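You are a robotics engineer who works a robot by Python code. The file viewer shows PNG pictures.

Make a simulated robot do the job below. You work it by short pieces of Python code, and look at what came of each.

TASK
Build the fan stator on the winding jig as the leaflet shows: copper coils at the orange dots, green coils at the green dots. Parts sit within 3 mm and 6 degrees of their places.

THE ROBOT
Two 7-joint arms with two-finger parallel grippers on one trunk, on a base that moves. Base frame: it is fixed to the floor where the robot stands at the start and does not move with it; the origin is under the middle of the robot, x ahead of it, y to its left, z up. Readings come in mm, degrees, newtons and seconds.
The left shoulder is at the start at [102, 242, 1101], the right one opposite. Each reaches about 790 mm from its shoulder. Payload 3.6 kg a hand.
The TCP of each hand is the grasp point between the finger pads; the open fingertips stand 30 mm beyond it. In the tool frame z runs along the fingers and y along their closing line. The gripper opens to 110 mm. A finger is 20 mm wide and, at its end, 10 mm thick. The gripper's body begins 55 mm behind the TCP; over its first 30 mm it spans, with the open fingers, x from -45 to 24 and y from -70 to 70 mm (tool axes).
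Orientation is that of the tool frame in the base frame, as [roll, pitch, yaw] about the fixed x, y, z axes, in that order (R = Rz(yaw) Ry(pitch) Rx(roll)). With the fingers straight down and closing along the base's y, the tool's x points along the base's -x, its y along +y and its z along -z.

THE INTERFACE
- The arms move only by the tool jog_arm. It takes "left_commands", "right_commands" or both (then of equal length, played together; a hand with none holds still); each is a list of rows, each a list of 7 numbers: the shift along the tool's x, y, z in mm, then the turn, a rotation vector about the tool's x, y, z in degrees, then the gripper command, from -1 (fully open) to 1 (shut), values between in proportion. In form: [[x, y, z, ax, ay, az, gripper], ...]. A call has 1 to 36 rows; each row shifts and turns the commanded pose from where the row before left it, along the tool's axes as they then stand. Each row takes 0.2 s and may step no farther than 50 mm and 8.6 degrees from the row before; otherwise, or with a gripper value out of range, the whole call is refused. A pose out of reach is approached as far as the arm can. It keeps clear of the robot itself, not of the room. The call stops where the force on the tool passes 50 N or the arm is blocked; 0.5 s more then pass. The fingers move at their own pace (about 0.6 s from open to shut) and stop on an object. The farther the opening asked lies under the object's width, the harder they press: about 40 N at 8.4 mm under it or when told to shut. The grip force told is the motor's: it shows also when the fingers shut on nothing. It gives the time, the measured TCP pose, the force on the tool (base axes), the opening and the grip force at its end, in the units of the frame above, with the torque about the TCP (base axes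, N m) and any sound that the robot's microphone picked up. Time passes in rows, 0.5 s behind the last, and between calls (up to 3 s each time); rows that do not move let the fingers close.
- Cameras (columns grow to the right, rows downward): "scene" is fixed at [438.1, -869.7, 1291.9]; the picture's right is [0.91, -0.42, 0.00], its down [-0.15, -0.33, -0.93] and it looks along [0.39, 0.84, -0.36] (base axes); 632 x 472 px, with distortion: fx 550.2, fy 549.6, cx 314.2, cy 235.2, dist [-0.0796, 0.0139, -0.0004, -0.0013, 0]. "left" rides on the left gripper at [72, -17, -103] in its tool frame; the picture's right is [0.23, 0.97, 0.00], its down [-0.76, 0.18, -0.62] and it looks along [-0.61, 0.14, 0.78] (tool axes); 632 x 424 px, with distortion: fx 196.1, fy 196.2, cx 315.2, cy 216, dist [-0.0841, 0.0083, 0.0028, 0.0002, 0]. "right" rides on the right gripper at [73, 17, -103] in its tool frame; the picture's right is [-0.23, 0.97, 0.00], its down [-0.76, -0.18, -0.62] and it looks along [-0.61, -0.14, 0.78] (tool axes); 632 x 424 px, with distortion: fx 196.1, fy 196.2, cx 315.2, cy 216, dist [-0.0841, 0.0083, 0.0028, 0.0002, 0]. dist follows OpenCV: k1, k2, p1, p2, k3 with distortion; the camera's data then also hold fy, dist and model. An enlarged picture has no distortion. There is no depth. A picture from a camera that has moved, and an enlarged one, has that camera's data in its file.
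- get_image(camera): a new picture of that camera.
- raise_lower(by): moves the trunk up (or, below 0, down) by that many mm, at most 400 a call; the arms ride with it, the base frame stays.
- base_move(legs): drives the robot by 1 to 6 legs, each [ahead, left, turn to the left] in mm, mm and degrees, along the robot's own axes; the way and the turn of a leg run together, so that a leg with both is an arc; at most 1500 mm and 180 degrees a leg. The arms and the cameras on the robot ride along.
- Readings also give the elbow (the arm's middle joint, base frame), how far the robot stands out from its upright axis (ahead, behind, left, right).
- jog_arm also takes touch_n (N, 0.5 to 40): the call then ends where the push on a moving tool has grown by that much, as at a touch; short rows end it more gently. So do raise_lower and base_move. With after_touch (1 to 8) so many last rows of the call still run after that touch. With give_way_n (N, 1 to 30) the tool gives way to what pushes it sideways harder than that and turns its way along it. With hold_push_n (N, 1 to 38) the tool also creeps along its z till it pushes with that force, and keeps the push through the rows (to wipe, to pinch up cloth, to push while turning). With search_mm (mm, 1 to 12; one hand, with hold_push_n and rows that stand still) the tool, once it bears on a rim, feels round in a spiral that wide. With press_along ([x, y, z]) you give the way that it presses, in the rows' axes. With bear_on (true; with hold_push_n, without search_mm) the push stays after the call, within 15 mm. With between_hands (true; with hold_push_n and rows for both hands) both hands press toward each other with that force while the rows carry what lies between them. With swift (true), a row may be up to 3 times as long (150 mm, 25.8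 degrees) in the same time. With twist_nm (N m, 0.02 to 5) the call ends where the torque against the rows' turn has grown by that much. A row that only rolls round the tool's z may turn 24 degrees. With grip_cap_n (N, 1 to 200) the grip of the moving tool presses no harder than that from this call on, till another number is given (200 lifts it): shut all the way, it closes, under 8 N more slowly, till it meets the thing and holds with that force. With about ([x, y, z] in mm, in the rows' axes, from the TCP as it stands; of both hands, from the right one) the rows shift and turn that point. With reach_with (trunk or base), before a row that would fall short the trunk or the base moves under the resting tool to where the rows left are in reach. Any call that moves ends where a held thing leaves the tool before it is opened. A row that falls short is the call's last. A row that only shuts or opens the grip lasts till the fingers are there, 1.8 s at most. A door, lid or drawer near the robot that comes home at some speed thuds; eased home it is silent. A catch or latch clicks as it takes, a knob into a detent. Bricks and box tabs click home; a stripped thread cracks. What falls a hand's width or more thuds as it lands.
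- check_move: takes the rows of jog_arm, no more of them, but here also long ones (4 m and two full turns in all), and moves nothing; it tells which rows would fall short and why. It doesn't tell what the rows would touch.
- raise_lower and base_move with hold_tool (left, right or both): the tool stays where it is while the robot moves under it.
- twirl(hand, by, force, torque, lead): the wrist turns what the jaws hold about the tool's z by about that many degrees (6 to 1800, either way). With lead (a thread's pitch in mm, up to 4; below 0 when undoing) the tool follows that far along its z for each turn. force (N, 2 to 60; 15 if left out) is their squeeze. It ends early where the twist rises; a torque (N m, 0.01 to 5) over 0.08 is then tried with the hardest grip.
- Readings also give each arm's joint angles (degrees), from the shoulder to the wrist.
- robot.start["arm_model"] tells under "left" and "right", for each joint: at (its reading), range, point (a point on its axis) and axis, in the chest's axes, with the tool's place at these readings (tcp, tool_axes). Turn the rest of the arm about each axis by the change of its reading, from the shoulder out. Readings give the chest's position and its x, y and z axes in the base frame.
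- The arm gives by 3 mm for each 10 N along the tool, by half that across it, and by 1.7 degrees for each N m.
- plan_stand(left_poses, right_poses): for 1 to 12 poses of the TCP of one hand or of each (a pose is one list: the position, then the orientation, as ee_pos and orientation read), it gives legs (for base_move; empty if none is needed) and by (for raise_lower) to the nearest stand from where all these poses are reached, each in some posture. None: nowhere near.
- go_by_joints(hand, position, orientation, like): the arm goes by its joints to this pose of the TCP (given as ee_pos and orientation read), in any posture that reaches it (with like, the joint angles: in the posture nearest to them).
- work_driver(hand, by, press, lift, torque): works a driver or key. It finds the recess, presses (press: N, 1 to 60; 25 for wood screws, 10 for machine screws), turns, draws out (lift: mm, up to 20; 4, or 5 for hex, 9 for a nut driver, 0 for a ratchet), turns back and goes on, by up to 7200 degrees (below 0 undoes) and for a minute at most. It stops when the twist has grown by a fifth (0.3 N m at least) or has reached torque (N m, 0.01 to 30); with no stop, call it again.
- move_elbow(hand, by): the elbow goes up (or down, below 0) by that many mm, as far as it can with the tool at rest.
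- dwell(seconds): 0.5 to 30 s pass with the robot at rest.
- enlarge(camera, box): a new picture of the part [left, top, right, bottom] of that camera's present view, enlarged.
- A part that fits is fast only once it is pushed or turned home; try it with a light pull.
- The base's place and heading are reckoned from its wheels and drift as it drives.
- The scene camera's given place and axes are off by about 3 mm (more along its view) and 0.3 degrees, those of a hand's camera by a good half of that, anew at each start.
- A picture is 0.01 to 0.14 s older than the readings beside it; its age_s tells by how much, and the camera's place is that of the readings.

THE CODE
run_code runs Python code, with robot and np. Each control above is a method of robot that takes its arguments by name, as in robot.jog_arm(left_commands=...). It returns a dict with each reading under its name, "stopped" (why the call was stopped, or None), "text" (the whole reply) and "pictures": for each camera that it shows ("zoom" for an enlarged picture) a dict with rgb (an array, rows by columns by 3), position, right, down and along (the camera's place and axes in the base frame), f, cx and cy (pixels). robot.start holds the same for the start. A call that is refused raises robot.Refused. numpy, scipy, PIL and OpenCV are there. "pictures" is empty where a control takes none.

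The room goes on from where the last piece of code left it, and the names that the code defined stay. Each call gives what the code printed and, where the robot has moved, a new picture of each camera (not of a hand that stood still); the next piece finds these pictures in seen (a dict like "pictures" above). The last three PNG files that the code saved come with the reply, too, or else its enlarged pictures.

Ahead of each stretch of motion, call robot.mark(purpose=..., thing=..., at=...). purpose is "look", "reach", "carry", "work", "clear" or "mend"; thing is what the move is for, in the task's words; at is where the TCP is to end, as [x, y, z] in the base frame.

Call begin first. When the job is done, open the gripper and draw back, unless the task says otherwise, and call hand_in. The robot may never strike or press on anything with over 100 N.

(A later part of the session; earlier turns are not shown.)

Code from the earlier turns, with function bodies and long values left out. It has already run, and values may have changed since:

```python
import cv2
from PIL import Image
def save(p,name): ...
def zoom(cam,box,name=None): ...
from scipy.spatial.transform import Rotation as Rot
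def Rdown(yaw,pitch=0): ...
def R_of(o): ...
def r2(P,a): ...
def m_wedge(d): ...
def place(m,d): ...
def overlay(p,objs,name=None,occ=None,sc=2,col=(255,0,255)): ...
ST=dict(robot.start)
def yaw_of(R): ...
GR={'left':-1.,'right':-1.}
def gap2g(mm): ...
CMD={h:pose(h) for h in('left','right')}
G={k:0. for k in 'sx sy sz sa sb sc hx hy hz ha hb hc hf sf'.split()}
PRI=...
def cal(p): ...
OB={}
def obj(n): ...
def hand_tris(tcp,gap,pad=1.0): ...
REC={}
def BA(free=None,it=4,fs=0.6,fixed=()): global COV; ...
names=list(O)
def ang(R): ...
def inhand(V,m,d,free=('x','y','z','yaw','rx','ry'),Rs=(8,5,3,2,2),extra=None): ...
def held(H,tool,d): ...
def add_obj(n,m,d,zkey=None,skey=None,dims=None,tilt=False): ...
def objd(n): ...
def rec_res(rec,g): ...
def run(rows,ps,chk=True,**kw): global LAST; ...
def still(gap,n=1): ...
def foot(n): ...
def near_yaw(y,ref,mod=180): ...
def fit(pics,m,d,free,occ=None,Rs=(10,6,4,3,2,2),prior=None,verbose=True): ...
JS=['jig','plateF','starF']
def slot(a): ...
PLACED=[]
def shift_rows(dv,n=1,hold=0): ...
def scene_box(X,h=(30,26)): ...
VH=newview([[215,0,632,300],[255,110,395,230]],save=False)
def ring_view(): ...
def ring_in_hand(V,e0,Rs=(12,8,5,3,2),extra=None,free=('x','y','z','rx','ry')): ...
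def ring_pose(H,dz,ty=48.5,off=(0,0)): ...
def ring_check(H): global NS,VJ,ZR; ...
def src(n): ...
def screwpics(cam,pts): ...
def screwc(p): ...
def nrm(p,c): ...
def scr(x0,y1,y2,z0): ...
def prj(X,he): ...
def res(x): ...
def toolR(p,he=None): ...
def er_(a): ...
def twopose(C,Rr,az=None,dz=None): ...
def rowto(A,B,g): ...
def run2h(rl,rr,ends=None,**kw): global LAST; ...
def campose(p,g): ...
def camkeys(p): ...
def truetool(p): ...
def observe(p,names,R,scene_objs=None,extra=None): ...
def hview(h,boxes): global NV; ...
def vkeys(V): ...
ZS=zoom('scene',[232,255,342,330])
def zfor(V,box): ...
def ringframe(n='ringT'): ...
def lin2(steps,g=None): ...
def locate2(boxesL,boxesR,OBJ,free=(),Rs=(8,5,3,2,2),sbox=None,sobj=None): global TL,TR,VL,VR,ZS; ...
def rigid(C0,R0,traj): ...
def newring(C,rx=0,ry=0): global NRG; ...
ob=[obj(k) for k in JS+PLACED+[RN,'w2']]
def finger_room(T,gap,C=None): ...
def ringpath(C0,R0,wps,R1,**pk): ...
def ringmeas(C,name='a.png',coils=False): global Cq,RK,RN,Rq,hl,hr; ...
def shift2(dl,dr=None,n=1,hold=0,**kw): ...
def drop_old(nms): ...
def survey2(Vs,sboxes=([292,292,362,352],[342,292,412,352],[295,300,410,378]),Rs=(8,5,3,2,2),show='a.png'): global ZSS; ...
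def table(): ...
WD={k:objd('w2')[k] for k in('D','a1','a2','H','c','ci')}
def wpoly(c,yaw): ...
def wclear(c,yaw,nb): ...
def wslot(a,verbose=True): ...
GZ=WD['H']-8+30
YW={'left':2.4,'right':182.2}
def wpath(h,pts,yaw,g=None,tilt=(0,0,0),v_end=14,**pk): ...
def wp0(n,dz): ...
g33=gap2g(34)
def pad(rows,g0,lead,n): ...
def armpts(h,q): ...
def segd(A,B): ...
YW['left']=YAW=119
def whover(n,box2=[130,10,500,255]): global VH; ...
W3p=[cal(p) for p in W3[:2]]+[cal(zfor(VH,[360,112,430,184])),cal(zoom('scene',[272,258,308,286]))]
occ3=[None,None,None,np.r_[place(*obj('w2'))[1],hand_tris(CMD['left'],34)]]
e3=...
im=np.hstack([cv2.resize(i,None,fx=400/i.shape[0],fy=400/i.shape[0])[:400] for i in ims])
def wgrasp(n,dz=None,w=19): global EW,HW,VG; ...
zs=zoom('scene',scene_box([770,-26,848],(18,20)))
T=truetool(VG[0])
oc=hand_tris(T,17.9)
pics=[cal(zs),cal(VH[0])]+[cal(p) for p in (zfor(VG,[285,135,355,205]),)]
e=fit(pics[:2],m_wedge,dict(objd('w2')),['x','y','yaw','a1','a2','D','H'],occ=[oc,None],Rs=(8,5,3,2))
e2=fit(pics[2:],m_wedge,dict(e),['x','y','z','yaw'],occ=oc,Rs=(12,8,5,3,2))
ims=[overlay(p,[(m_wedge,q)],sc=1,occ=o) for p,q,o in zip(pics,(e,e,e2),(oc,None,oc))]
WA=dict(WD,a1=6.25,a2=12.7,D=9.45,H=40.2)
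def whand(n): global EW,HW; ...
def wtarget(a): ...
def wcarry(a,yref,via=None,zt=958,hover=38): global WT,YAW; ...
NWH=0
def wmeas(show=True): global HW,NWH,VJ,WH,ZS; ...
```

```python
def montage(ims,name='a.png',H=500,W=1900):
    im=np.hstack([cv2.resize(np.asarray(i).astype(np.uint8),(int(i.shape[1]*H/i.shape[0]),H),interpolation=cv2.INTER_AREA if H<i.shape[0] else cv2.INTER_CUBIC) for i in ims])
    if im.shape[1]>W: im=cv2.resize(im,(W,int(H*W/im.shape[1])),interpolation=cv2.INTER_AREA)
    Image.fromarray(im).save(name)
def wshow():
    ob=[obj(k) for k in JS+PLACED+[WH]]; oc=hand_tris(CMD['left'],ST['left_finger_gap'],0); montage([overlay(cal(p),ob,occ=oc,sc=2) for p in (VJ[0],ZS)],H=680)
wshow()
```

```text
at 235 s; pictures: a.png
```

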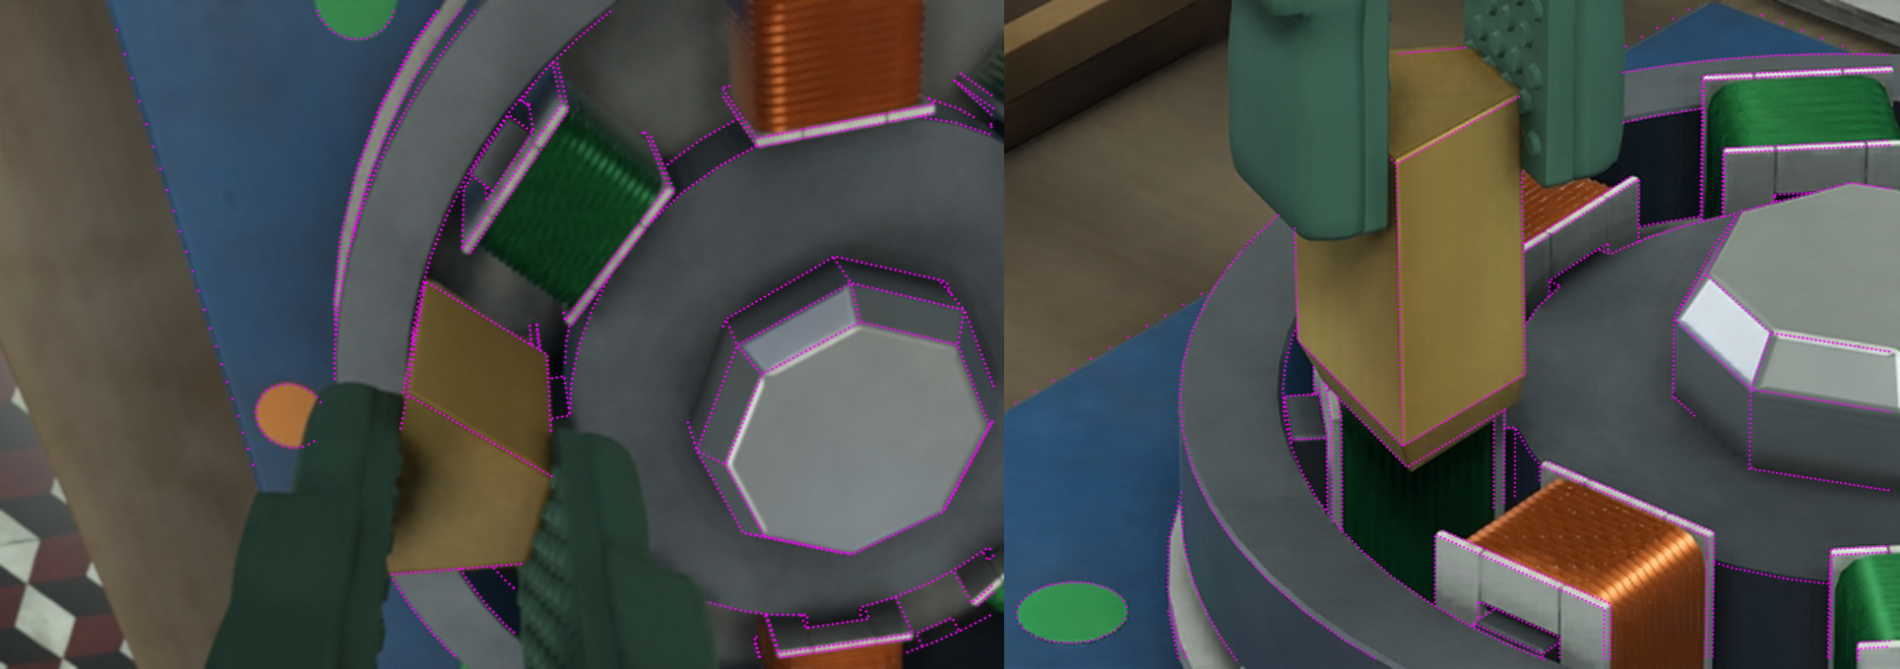

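```python
def wdelta():
    e=objd(WH); X=np.array([e['x'],e['y'],e['z']]); mid=X+R_of([e['rx'],e['ry'],e['yaw']])[:,2]*12; D=WT[0]-X; D[:2]=(WT[0]-mid)[:2]; return D
def wdown(z_end,touch=5,hold=1,gain=1.0):
    D=wdelta(); D[:2]*=gain; z0=-D[2]; P,R=CMD['left']; rows=[]; g=GR['left']; z=z0
    if z0>33:
        for f,dz in((.6,1.5),(.4,2.0)): rows.append([*(R.T@[D[0]*f,D[1]*f,-dz]),0,0,0,g]); z-=dz
    else: rows.append([*(R.T@[D[0],D[1],-1.5]),0,0,0,g]); z-=1.5
    while z>z_end+1e-6:
        s=min(z-z_end,2.5 if z>22 else 4.5 if z>8 else 2.5 if z>3 else 1.2); rows.append([*(R.T@[0,0,-s]),0,0,0,g]); z-=s
    rows+=[[0,0,0,0,0,0,g]]*hold
    return run(rows,[(P+[D[0],D[1],z_end-z0],R)],chk=False,touch_n=touch)
r=wdown(23,hold=2); wmeas(False); wshow()
```

```text
t=237.4 pos=[ 742.1 -249.5  931.2] ori=[-179.7, -0.4, 91.9] err=[2.43 1.07 3.52] eang=[ 0.15  0.44 -0.04] F=[0.0, 0.2, 0.0] T=[0.01, -0.01, 0.0] gap=17.9 gf=34.5 q=[80.2, 2.7, -81.1, 90.0, 113.4, -121.2, 37.9] stop=None
  tool [ 739.63 -250.61  927.96] [ 0.29 -0.1  91.98] vs cmd [-0.04 -0.04  0.27]
  wedge-target xyz [ 0.04 -0.14 23.37] r,t [-0.04  0.15] dyaw 0.23 lean r,t [1.48 0.47] | in hand [ 1.58  0.45 61.64] res [0.44, 0.45, 0.72, 0.26]
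at 237 s; pictures: scene, left, a.png
```

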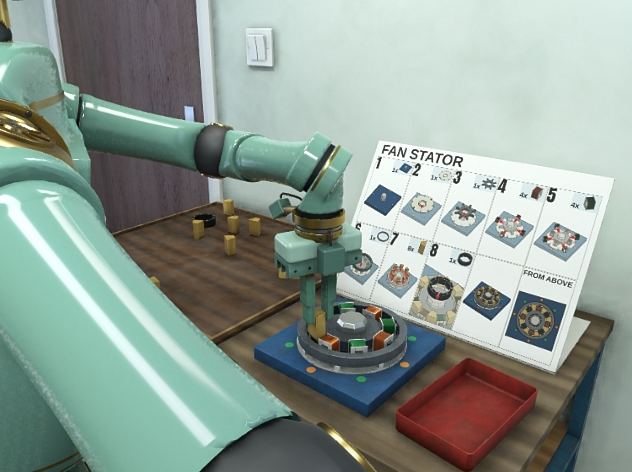

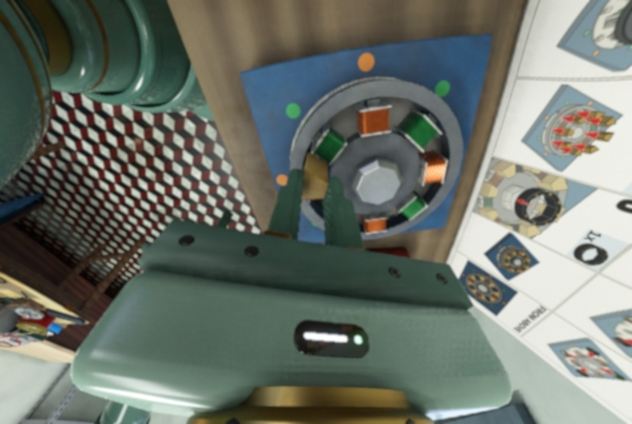

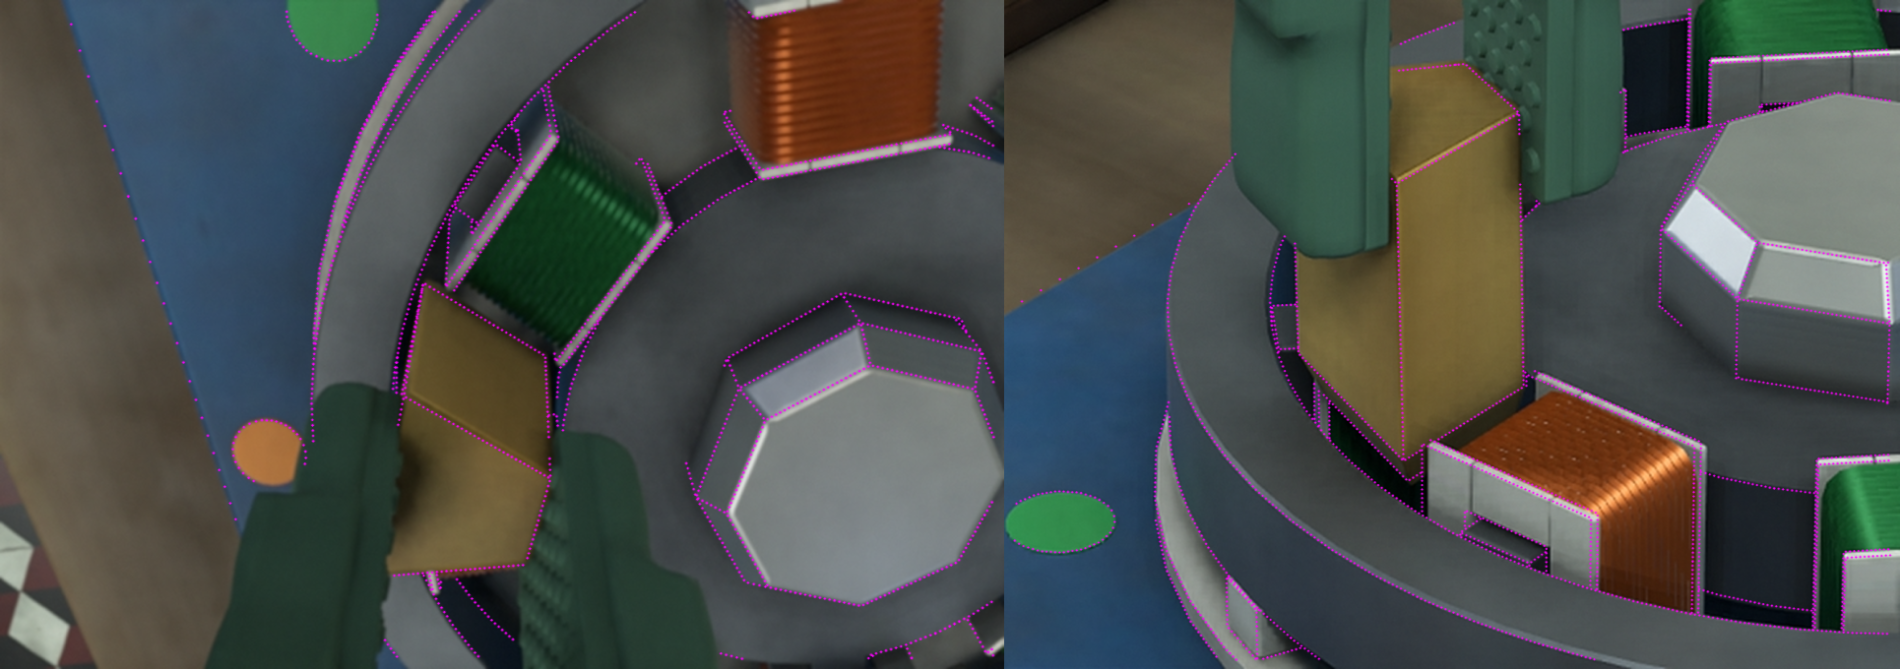

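```python
r=wdown(-1.0,hold=2); print(ST.get('left_mean force')); wmeas(False); wshow()
```

```text
t=239.9 pos=[ 741.9 -250.3  908.7] ori=[-179.7, -0.4, 91.9] err=[2.   0.05 5.11] eang=[ 0.1   0.41 -0.07] F=[-0.1, 0.0, 1.9] T=[0.01, 0.04, -0.03] gap=17.8 gf=34.8 q=[76.7, 2.5, -80.8, 88.8, 109.4, -120.7, 36.1] stop=stopped in row 10 (left hand): the force on the tool changed by as much as was asked; the commanded pose now lies on the row's line, as far along as the tool got
["left joints allow a turn about the tool's z of: [220.0, -180.0]", "stopped in row 10 (left hand): the force on the tool changed by as much as was asked; the commanded pose now lies on the row's line, as far along as the tool got"]
[0.17, 0.7, 6.02]
  tool [ 740.04 -251.04  905.09] [ 0.33 -0.09 91.96] vs cmd [ 0.14 -0.69  1.5 ]
  wedge-target xyz [0.74 0.47 0.7 ] r,t [-0.76 -0.44] dyaw -0.08 lean r,t [1.56 1.71] | in hand [ 2.57  0.78 61.45] res [0.23, 0.89, 0.8, 0.25]
at 240 s; pictures: scene, left, a.png
```

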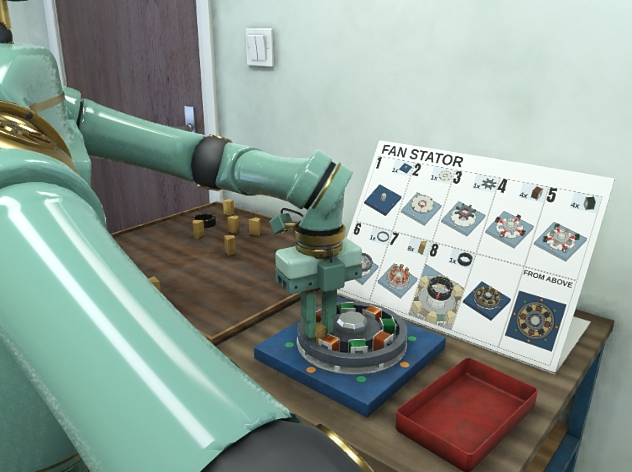

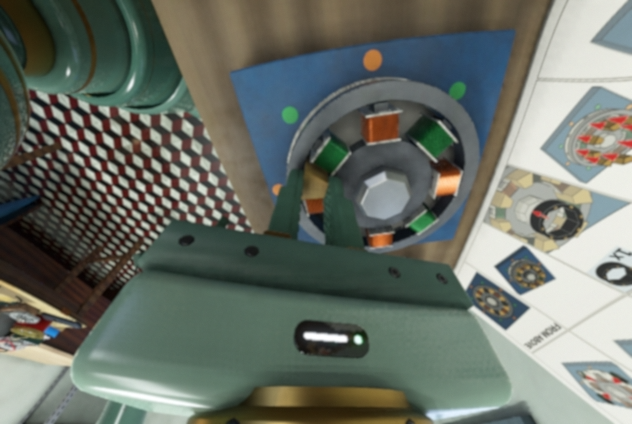

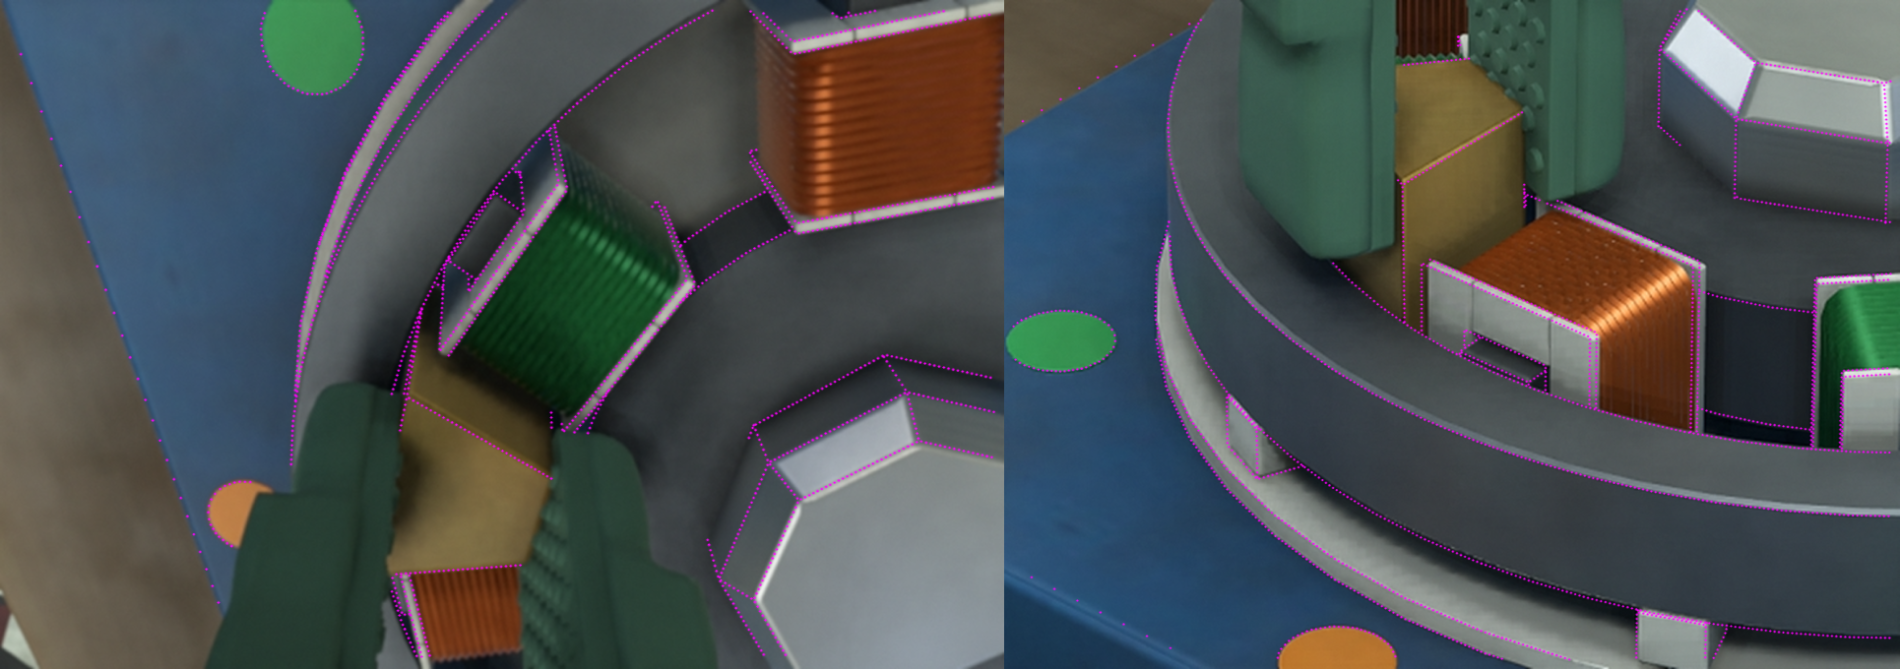

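```python
def wrelease(n):
    P,R=CMD['left']; robot.mark(purpose='clear',thing='wedge',at=[float(x) for x in P+[0,0,26]]); GR['left']=gap2g(27)
    rows=still(27,2)
    for s in (3,6,9,8): rows+=shift_rows([0,0,s])
    run(rows,[(P+[0,0,26],R)],chk=False)
    c,y=WT; k=n+'P'; add_obj(k,m_wedge,dict(WA,x=c[0],y=c[1],z=c[2],yaw=y,rx=0,ry=0),dims=dict(WA),tilt=True); PLACED.append(k)
    PRI[k+'.z']=(c[2],1.5); PRI[k+'.rx']=(0,0.5); PRI[k+'.ry']=(0,0.5)
def wreach(n,yref,via=None,zt=940):
    global YAW
    d=objd(n); y=near_yaw(d['yaw']+90,yref,180); robot.mark(purpose='reach',thing='wedge',at=[float(x) for x in wp0(n,GZ)])
    rows,ps=wpath('left',([((*via,zt),130)] if via else [])+[(wp0(n,113),22),(wp0(n,GZ+20),0)],y,g=g33)
    run(rows+[[0,0,0,0,0,0,g33]]*2,ps); YW['left']=YAW=y; whover(n)
wrelease('w2'); wreach('w6',124)
survey2([],show=None); ob=[obj(k) for k in JS+PLACED]; overlay(cal(ZSS[2]),ob,'b.png',sc=2)
```

```text
t=241.5 pos=[ 741.9 -251.5  932.5] ori=[-179.7, -0.4, 91.9] err=[ 1.86 -0.46  1.41] eang=[ 0.06  0.4  -0.05] F=[-0.5, -0.7, -0.2] T=[-0.02, 0.01, 0.01] gap=26.7 gf=0.0 q=[80.4, 2.6, -80.7, 90.0, 114.0, -122.0, 38.3] stop=None
t=245.3 pos=[793.5 312.  909.4] ori=[-179.7, -0.5, 125.5] err=[2.27 0.6  2.59] eang=[ 0.23  0.54 -0.3 ] F=[-0.6, 0.3, 0.0] T=[-0.02, -0.02, -0.01] gap=33.8 gf=0.0 q=[64.4, 68.9, -59.1, 80.8, 112.0, -105.8, -12.2] stop=None
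  tool [792.72 311.42 906.18] [  0.16   0.1  125.64] vs cmd [ 1.49  0.02 -0.63] read-true [0.78 0.58 3.22] w6 [ 791.21  311.41  824.57 -144.15] rel [ 0.6  -1.25 81.61]
Traceback (most recent call last):
  File "code135", line 14, in <module>
    survey2([],show=None); ob=[obj(k) for k in JS+PLACED]; overlay(cal(ZSS[2]),ob,'b.png',sc=2)
    ~~~~~~~^^^^^^^^^^^^^^
  File "code121", line 20, in survey2
    BA(free=vk|(fr if i>0 else set()),fs=max(.6,R_/4),it=2)
    ~~^^^^^^^^^^^^^^^^^^^^^^^^^^^^^^^^^^^^^^^^^^^^^^^^^^^^^
  File "code27", line 69, in BA
    recs,rk=zip(*[(a,b) for a,b in zip(recs,rk) if b])
    ^^^^^^^
ValueError: not enough values to unpack (expected 2, got 0)
at 245 s; pictures: scene, left, a.png
```

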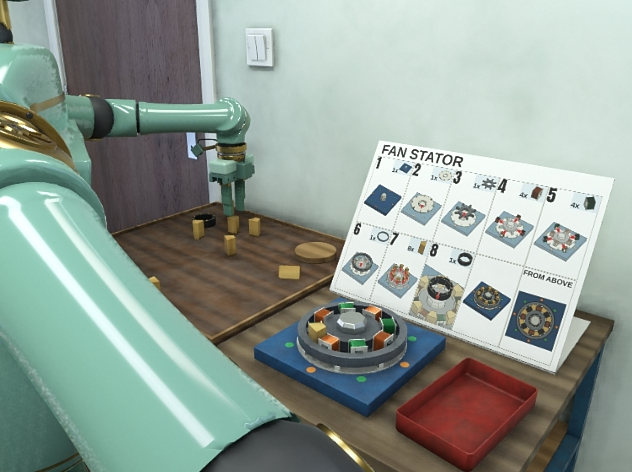

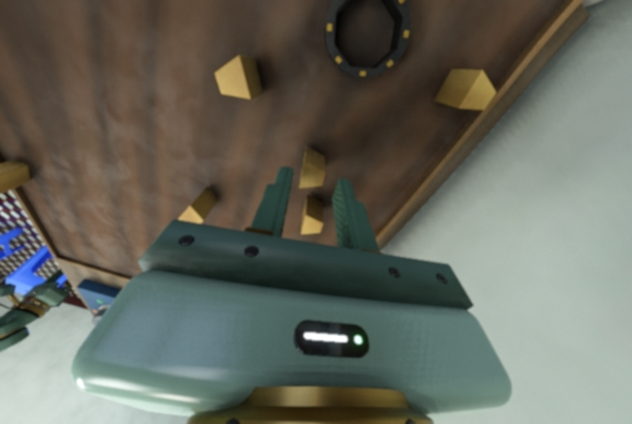

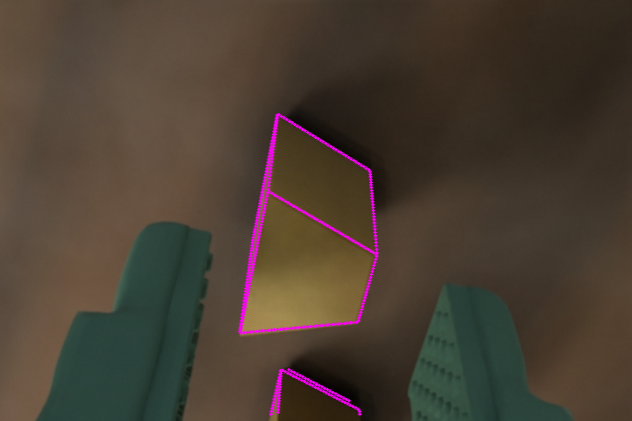

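```python
def wgrasp(n,dz=None,w=19):
    global VG
    dz=GZ if dz is None else dz; d=objd(n); P,R=CMD['left']; tgt=np.array([d['x'],d['y'],d['z']+dz]); D=tgt-P
    rows=[]; g=GR['left']
    for fxy,fz in((.45,.12),(.45,.26),(.1,.28),(0,.22),(0,.12)): rows.append([*(R.T@[D[0]*fxy,D[1]*fxy,D[2]*fz]),0,0,0,g])
    rows+=still(w+7)+still(w-2)+still(max(0,w-12),2)
    run(rows,[(tgt,R)],chk=False); names.remove(n)
    assert 16<ST['left_finger_gap']<20.5 and not ST['stopped']
    VG=hview('left',[[275,115,365,205],[130,10,500,255]]); whand(n)
    assert abs(HW[0][0])<4 and abs(HW[0][1])<1.5
wgrasp('w6'); wcarry(318,228,via=(735,-20)); wshow()
```

```text
t=247.7 pos=[791.2 312.3 891.5] ori=[-179.6, -0.5, 125.6] err=[-0.01  0.89  4.69] eang=[ 0.01  0.52 -0.04] F=[0.3, -0.2, 1.0] T=[-0.04, 0.01, -0.02] gap=17.6 gf=35.4 q=[62.2, 68.5, -59.3, 80.2, 110.0, -102.6, -13.9] stop=None
{'x': 791.46, 'y': 310.07, 'yaw': -144.44, '_n': 111, '_e': 0.29}
  in hand [-1.33  0.09 62.6 ] [ 0.48  0.03 89.91]
slot 317 r,t,dyaw [59.27  1.22  0.73] clear [0.52 0.51 0.54]
t=252.0 pos=[ 843.  -284.2  947.6] ori=[179.9, -0.4, -132.5] err=[1.89 2.34 4.05] eang=[-0.23  0.34 -0.11] F=[-0.1, 0.4, -0.8] T=[0.02, 0.02, 0.05] gap=17.6 gf=36.4 q=[91.9, -10.6, -89.0, 52.8, 117.7, -106.5, 144.5] stop=None
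  tool [ 840.59 -285.8   944.28] [   0.25    0.57 -132.31] vs cmd [-0.52  0.74  0.73]
  wedge-target xyz [-1.25  0.7  38.49] r,t [-1.39 -0.33] dyaw -1.14 lean r,t [1.05 0.73] | in hand [-1.03 -0.05 62.83] res [0.38, 0.43, 0.29, 0.45]
at 252 s; pictures: scene, left, a.png
```

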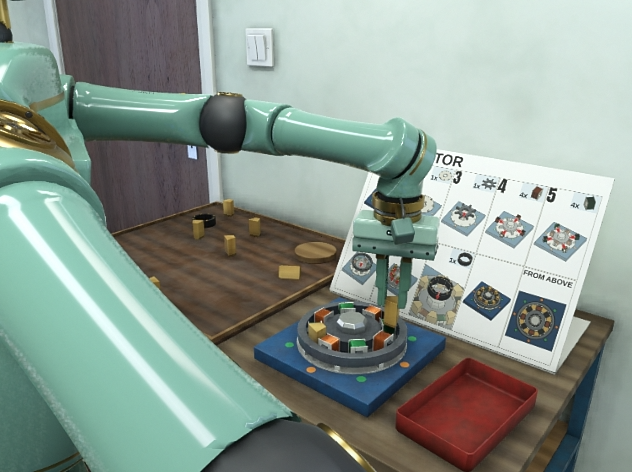

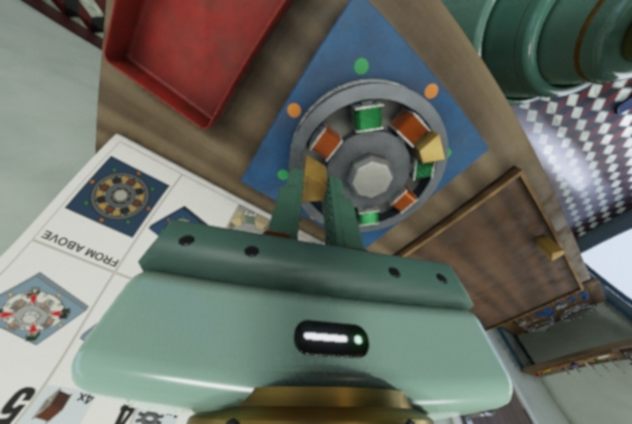

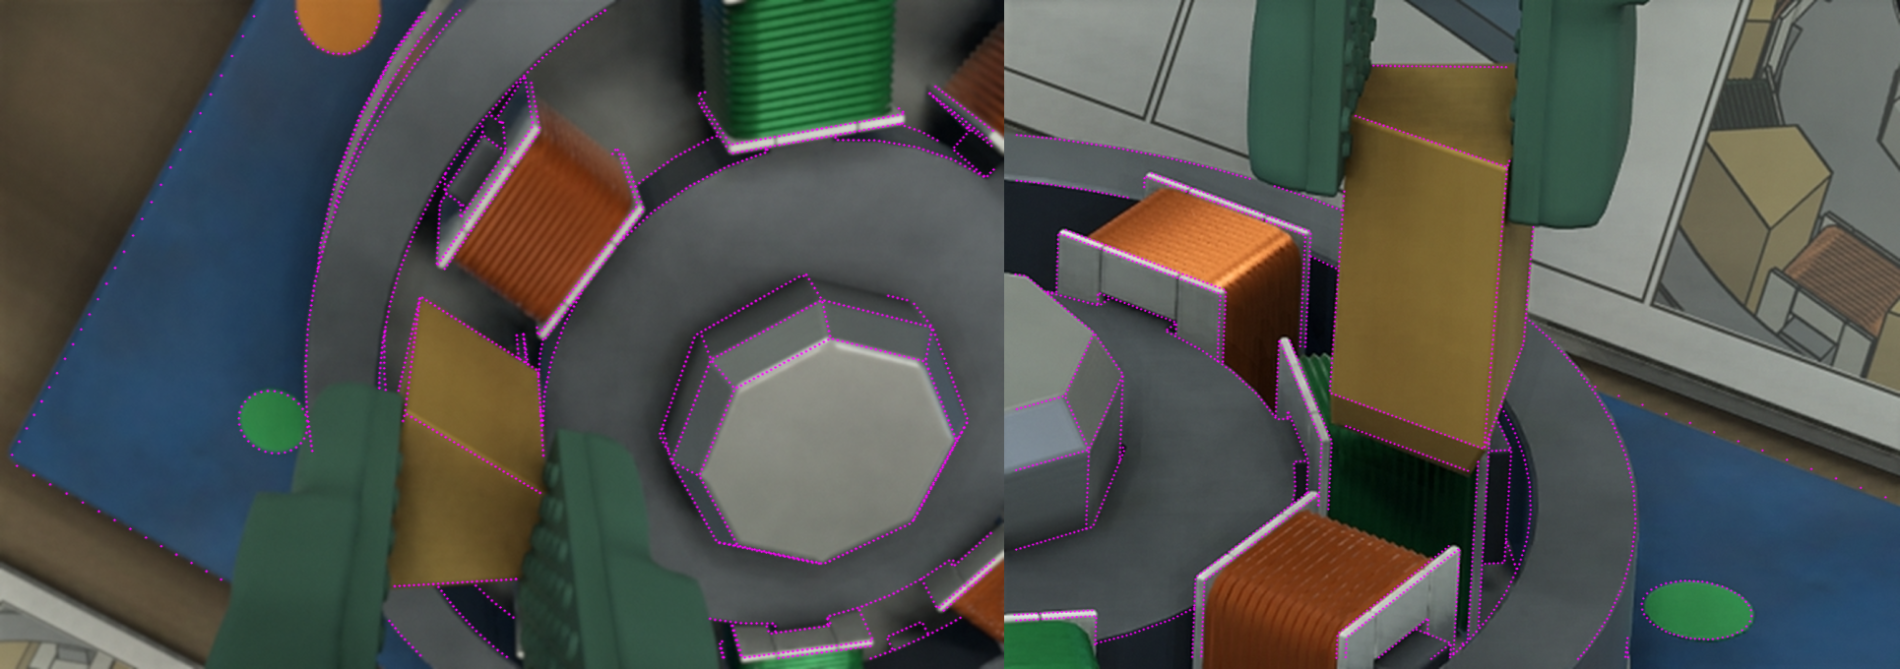

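```python
WD.update(a1=6.35,a2=12.9,D=9.5)
def wslot(a,verbose=True):
    from scipy.optimize import minimize
    j=objd('jig'); a0=near_yaw(j['yaw']+22.5,a,45); C=np.array([j['x'],j['y']]); e=er_(a0)[:2]; t=np.array([-e[1],e[0]])
    nb=[foot(k) for k in PLACED if k[0]=='k' and np.linalg.norm(np.array([G[k+'.x'],G[k+'.y']])-C-57.6*e)<35]
    def f(x): return np.log(np.sum(np.exp(-np.array(wclear(C+x[0]*e+x[1]*t,a0+x[2],nb))/0.15)))*0.15+0.05*(x[2]-.7)**2+0.22*((x[0]-57.9)**2+(x[1]-0.2)**2)
    r=minimize(f,[58,1,1],method='Nelder-Mead',options=dict(initial_simplex=[[58,1,1],[58.5,1,1],[58,1.5,1],[58,1,2]],xatol=.03,fatol=.005,maxfev=150)); x=r.x; c=C+x[0]*e+x[1]*t
    if verbose: print('slot',round(a0),'r,t,dyaw',np.round(x,2),'clear',np.round(wclear(c,a0+x[2],nb),2))
    return np.array([c[0],c[1],slot(24)[0][2]]),a0+x[2]
WT=wslot(318)
r=wdown(-0.5,hold=2); wmeas(False); wshow()
```

```text
slot 317 r,t,dyaw [58.73  1.08  0.21] clear [0.33 0.46 1.1 ]
t=255.6 pos=[ 842.1 -285.9  909.8] ori=[179.9, -0.4, -132.5] err=[1.01 0.3  4.51] eang=[-0.48 -0.23 -0.19] F=[0.4, -0.1, 0.9] T=[-0.02, -0.01, -0.02] gap=17.6 gf=35.8 q=[87.8, -11.6, -90.1, 50.1, 113.0, -102.3, 141.1] stop=None
  tool [ 840.62 -286.35  906.65] [   0.01    0.54 -132.35] vs cmd [-0.46 -0.15  1.36]
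  wedge-target xyz [-0.21  0.24  0.84] r,t [-0.32  0.04] dyaw 0.06 lean r,t [ 0.72 -0.3 ] | in hand [-1.81  0.   62.85] res [0.38, 0.71, 0.78, 0.19]
at 256 s; pictures: scene, left, a.png
```

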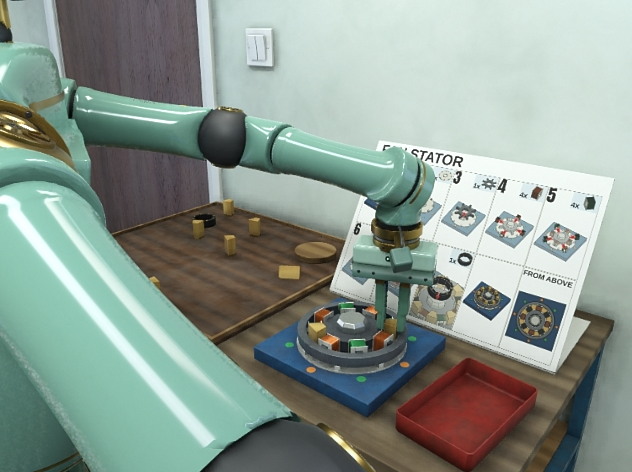

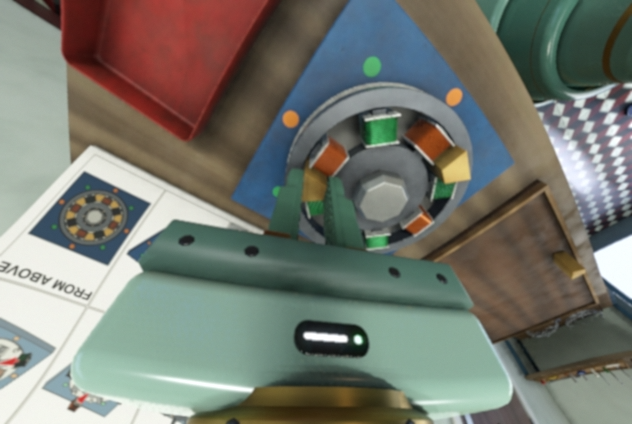

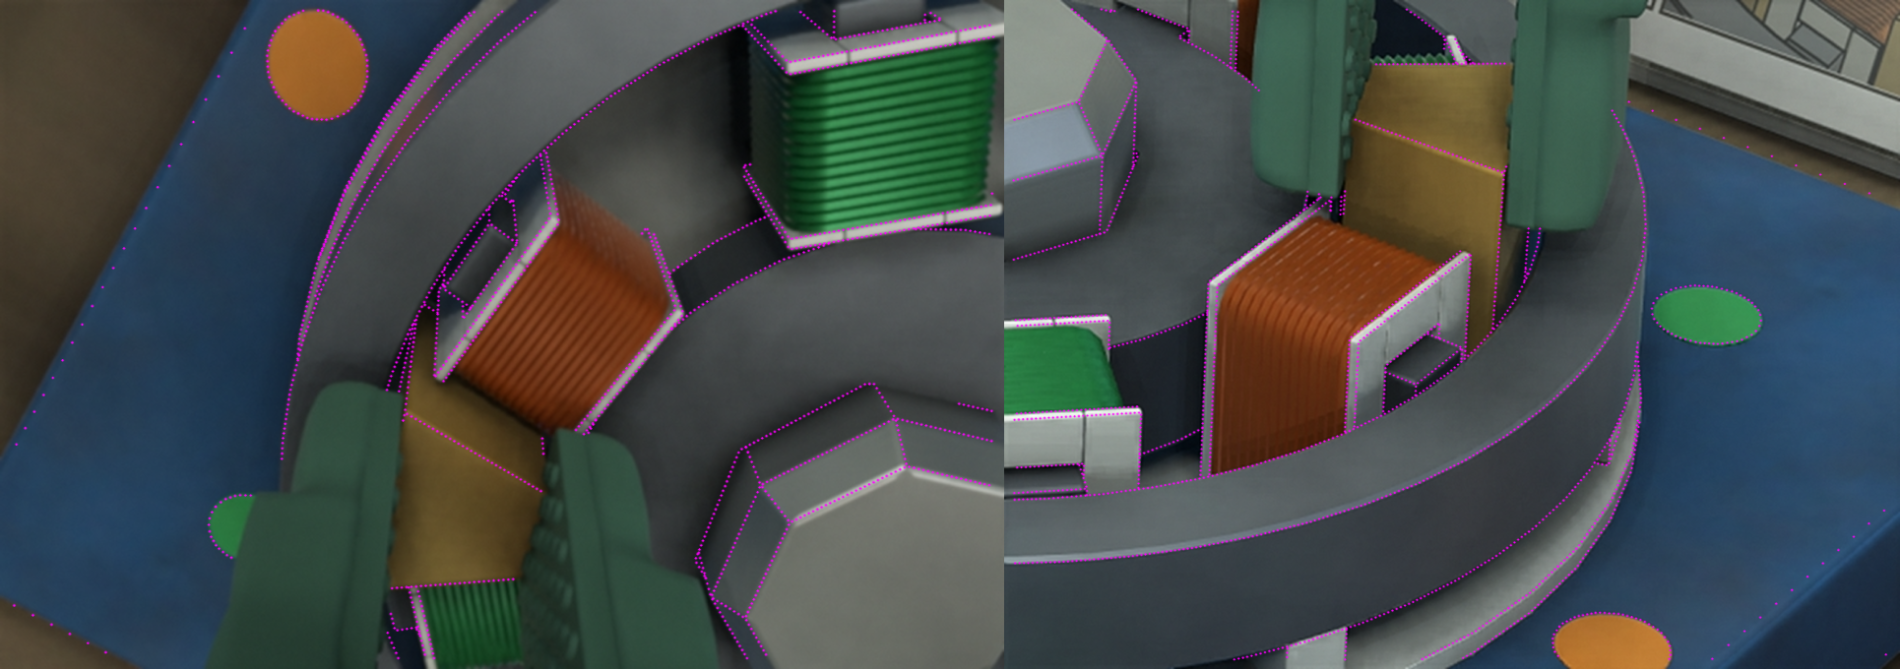

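```python
wrelease('w6'); wreach('w7',126,via=(745,-20))
d=objd('w7'); rel=CMD['left'][1].T@(np.array([d['x'],d['y'],d['z']])-CMD['left'][0]); assert np.hypot(*rel[:2])<5
save(VH[0],'b.png')
wgrasp('w7'); wcarry(273,183,via=(745,-20)); wshow()
```

```text
t=257.4 pos=[ 845.7 -286.1  933.2] ori=[180.0, -0.5, -132.5] err=[5.08 0.25 0.55] eang=[-0.38 -0.2  -0.14] F=[-0.1, -0.4, 0.5] T=[0.0, -0.01, 0.0] gap=26.9 gf=0.1 q=[90.2, -11.4, -88.9, 50.8, 115.7, -105.1, 142.7] stop=None
t=261.5 pos=[833.8 274.1 908. ] ori=[179.9, 0.0, 126.4] err=[ 2.42 -0.91  1.19] eang=[ 0.06 -0.08  0.3 ] F=[-0.5, 0.6, -0.4] T=[-0.01, 0.01, 0.01] gap=33.9 gf=0.2 q=[69.0, 60.8, -61.6, 76.0, 110.2, -107.6, -7.6] stop=None
  tool [832.18 273.76 904.55] [  0.25  -0.27 126.56] vs cmd [ 0.8  -1.24 -2.26] read-true [1.62 0.34 3.45] w7 [ 831.38  275.01  824.57 -143.87] rel [ 1.42 -0.4  79.98]
t=264.3 pos=[833.3 277.5 889.4] ori=[179.6, 0.4, 125.8] err=[1.92 2.49 2.59] eang=[-0.34 -0.29 -0.76] F=[0.1, 0.1, -0.2] T=[-0.02, 0.0, 0.0] gap=17.6 gf=34.9 q=[66.8, 60.3, -61.2, 74.9, 108.0, -104.1, -10.6] stop=None
{'x': 832.5, 'y': 275.69, 'yaw': -143.19, '_n': 117, '_e': 0.25}
  in hand [ 0.14 -0.01 62.57] [-0.54 -0.73 90.69]
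slot 272 r,t,dyaw [57.94  1.11  0.19] clear [1.48 1.27 1.38]
t=268.6 pos=[ 799.  -300.7  950.9] ori=[-179.9, 0.0, -178.2] err=[-1.99  3.03  7.38] eang=[-0.1  -0.   -0.27] F=[0.2, -0.2, -0.3] T=[-0.02, 0.01, -0.02] gap=17.6 gf=34.4 q=[90.7, -9.1, -87.4, 65.1, 116.7, -109.6, 110.9] stop=None
  tool [ 795.63 -301.9   948.21] [   0.03   -0.32 -178.17] vs cmd [-5.36  1.84  4.69]
  wedge-target xyz [-4.94  1.66 43.01] r,t [-1.84 -4.88] dyaw -0.45 lean r,t [ 0.11 -0.03] | in hand [ 0.09 -0.21 62.24] res [1.13, 0.84, 0.9, 0.28]
at 269 s; pictures: scene, left, b.png, a.png
```

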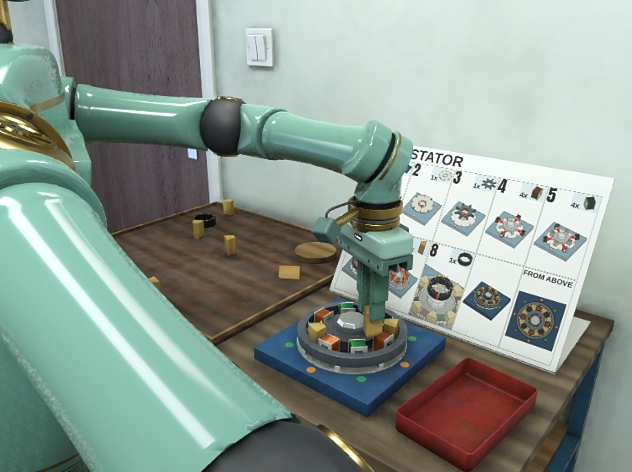

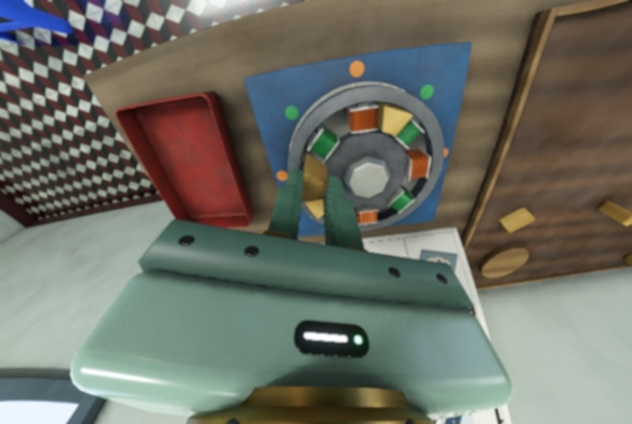

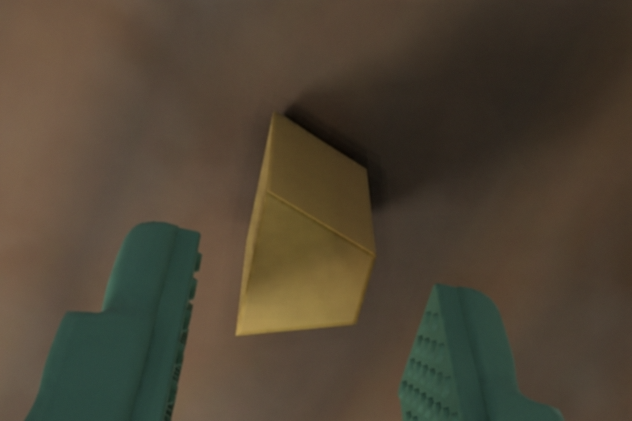

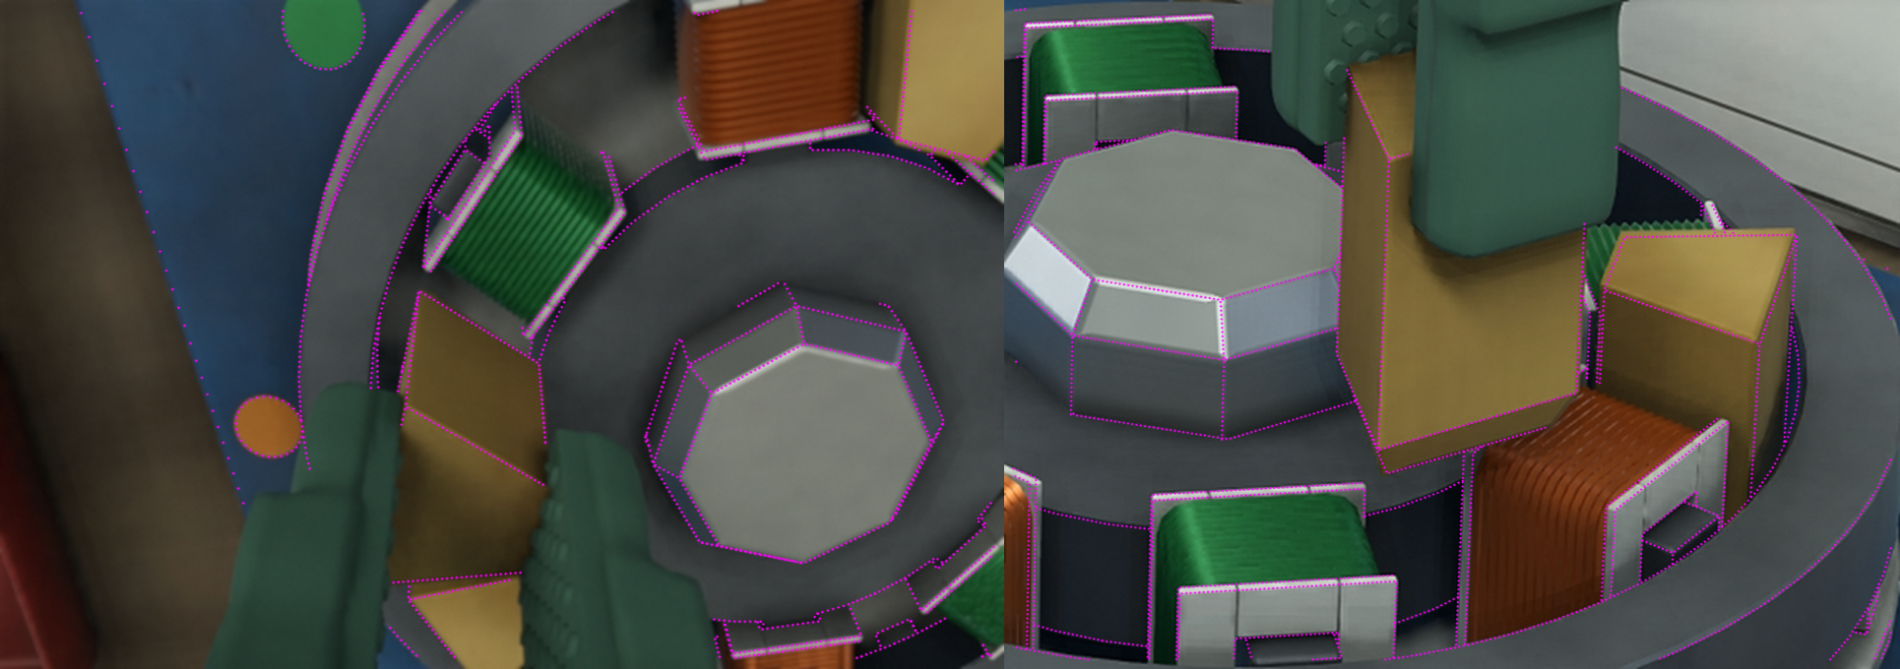

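```python
def wover(z_end=33):
    D=wdelta(); D[2]+=z_end; P,R=CMD['left']; g=GR['left']
    rows=[[*(R.T@[D[0]*f,D[1]*f,D[2]*fz]),0,0,0,g] for f,fz in((.4,.25),(.4,.35),(.2,.4))]+[[0,0,0,0,0,0,g]]
    run(rows,[(P+D,R)],chk=False); return wmeas(False)
D=wover()
if np.hypot(*D[:2])<2.2: r=wdown(-0.8,hold=2); wmeas(False)
wshow()
```

```text
t=270.1 pos=[ 803.3 -302.6  942. ] ori=[-179.9, 0.0, -178.2] err=[2.72 0.93 3.8 ] eang=[-0.13  0.32 -0.03] F=[-0.9, 0.6, -0.9] T=[-0.03, -0.04, 0.0] gap=17.6 gf=34.7 q=[89.5, -9.9, -87.4, 62.7, 115.2, -108.7, 108.9] stop=None
  tool [ 801.16 -303.46  938.73] [   0.05   -0.25 -178.11] vs cmd [0.58 0.07 0.53]
  wedge-target xyz [ 0.48  0.16 33.03] r,t [-0.14  0.49] dyaw -0.24 lean r,t [ 0.18 -0.12] | in hand [ 0.11 -0.17 62.74] res [0.41, 0.63, 0.43, 0.35]
t=273.3 pos=[ 802.5 -304.2  908.2] ori=[-179.8, 0.2, -178.0] err=[ 1.8  -0.62  3.31] eang=[-0.24  0.05  0.11] F=[0.5, 0.5, 3.0] T=[-0.01, -0.03, 0.03] gap=17.6 gf=34.4 q=[85.9, -10.5, -88.6, 60.9, 110.5, -105.2, 106.4] stop=None
  tool [ 800.32 -304.69  905.53] [   0.03   -0.31 -178.08] vs cmd [-0.38 -1.11  0.63]
  wedge-target xyz [-0.18 -0.9   0.2 ] r,t [ 0.9  -0.21] dyaw -0.30 lean r,t [ 0.46 -0.43] | in hand [-0.01 -0.   62.38] res [0.33, 0.61, 0.55, 0.22]
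at 273 s; pictures: scene, left, a.png
```

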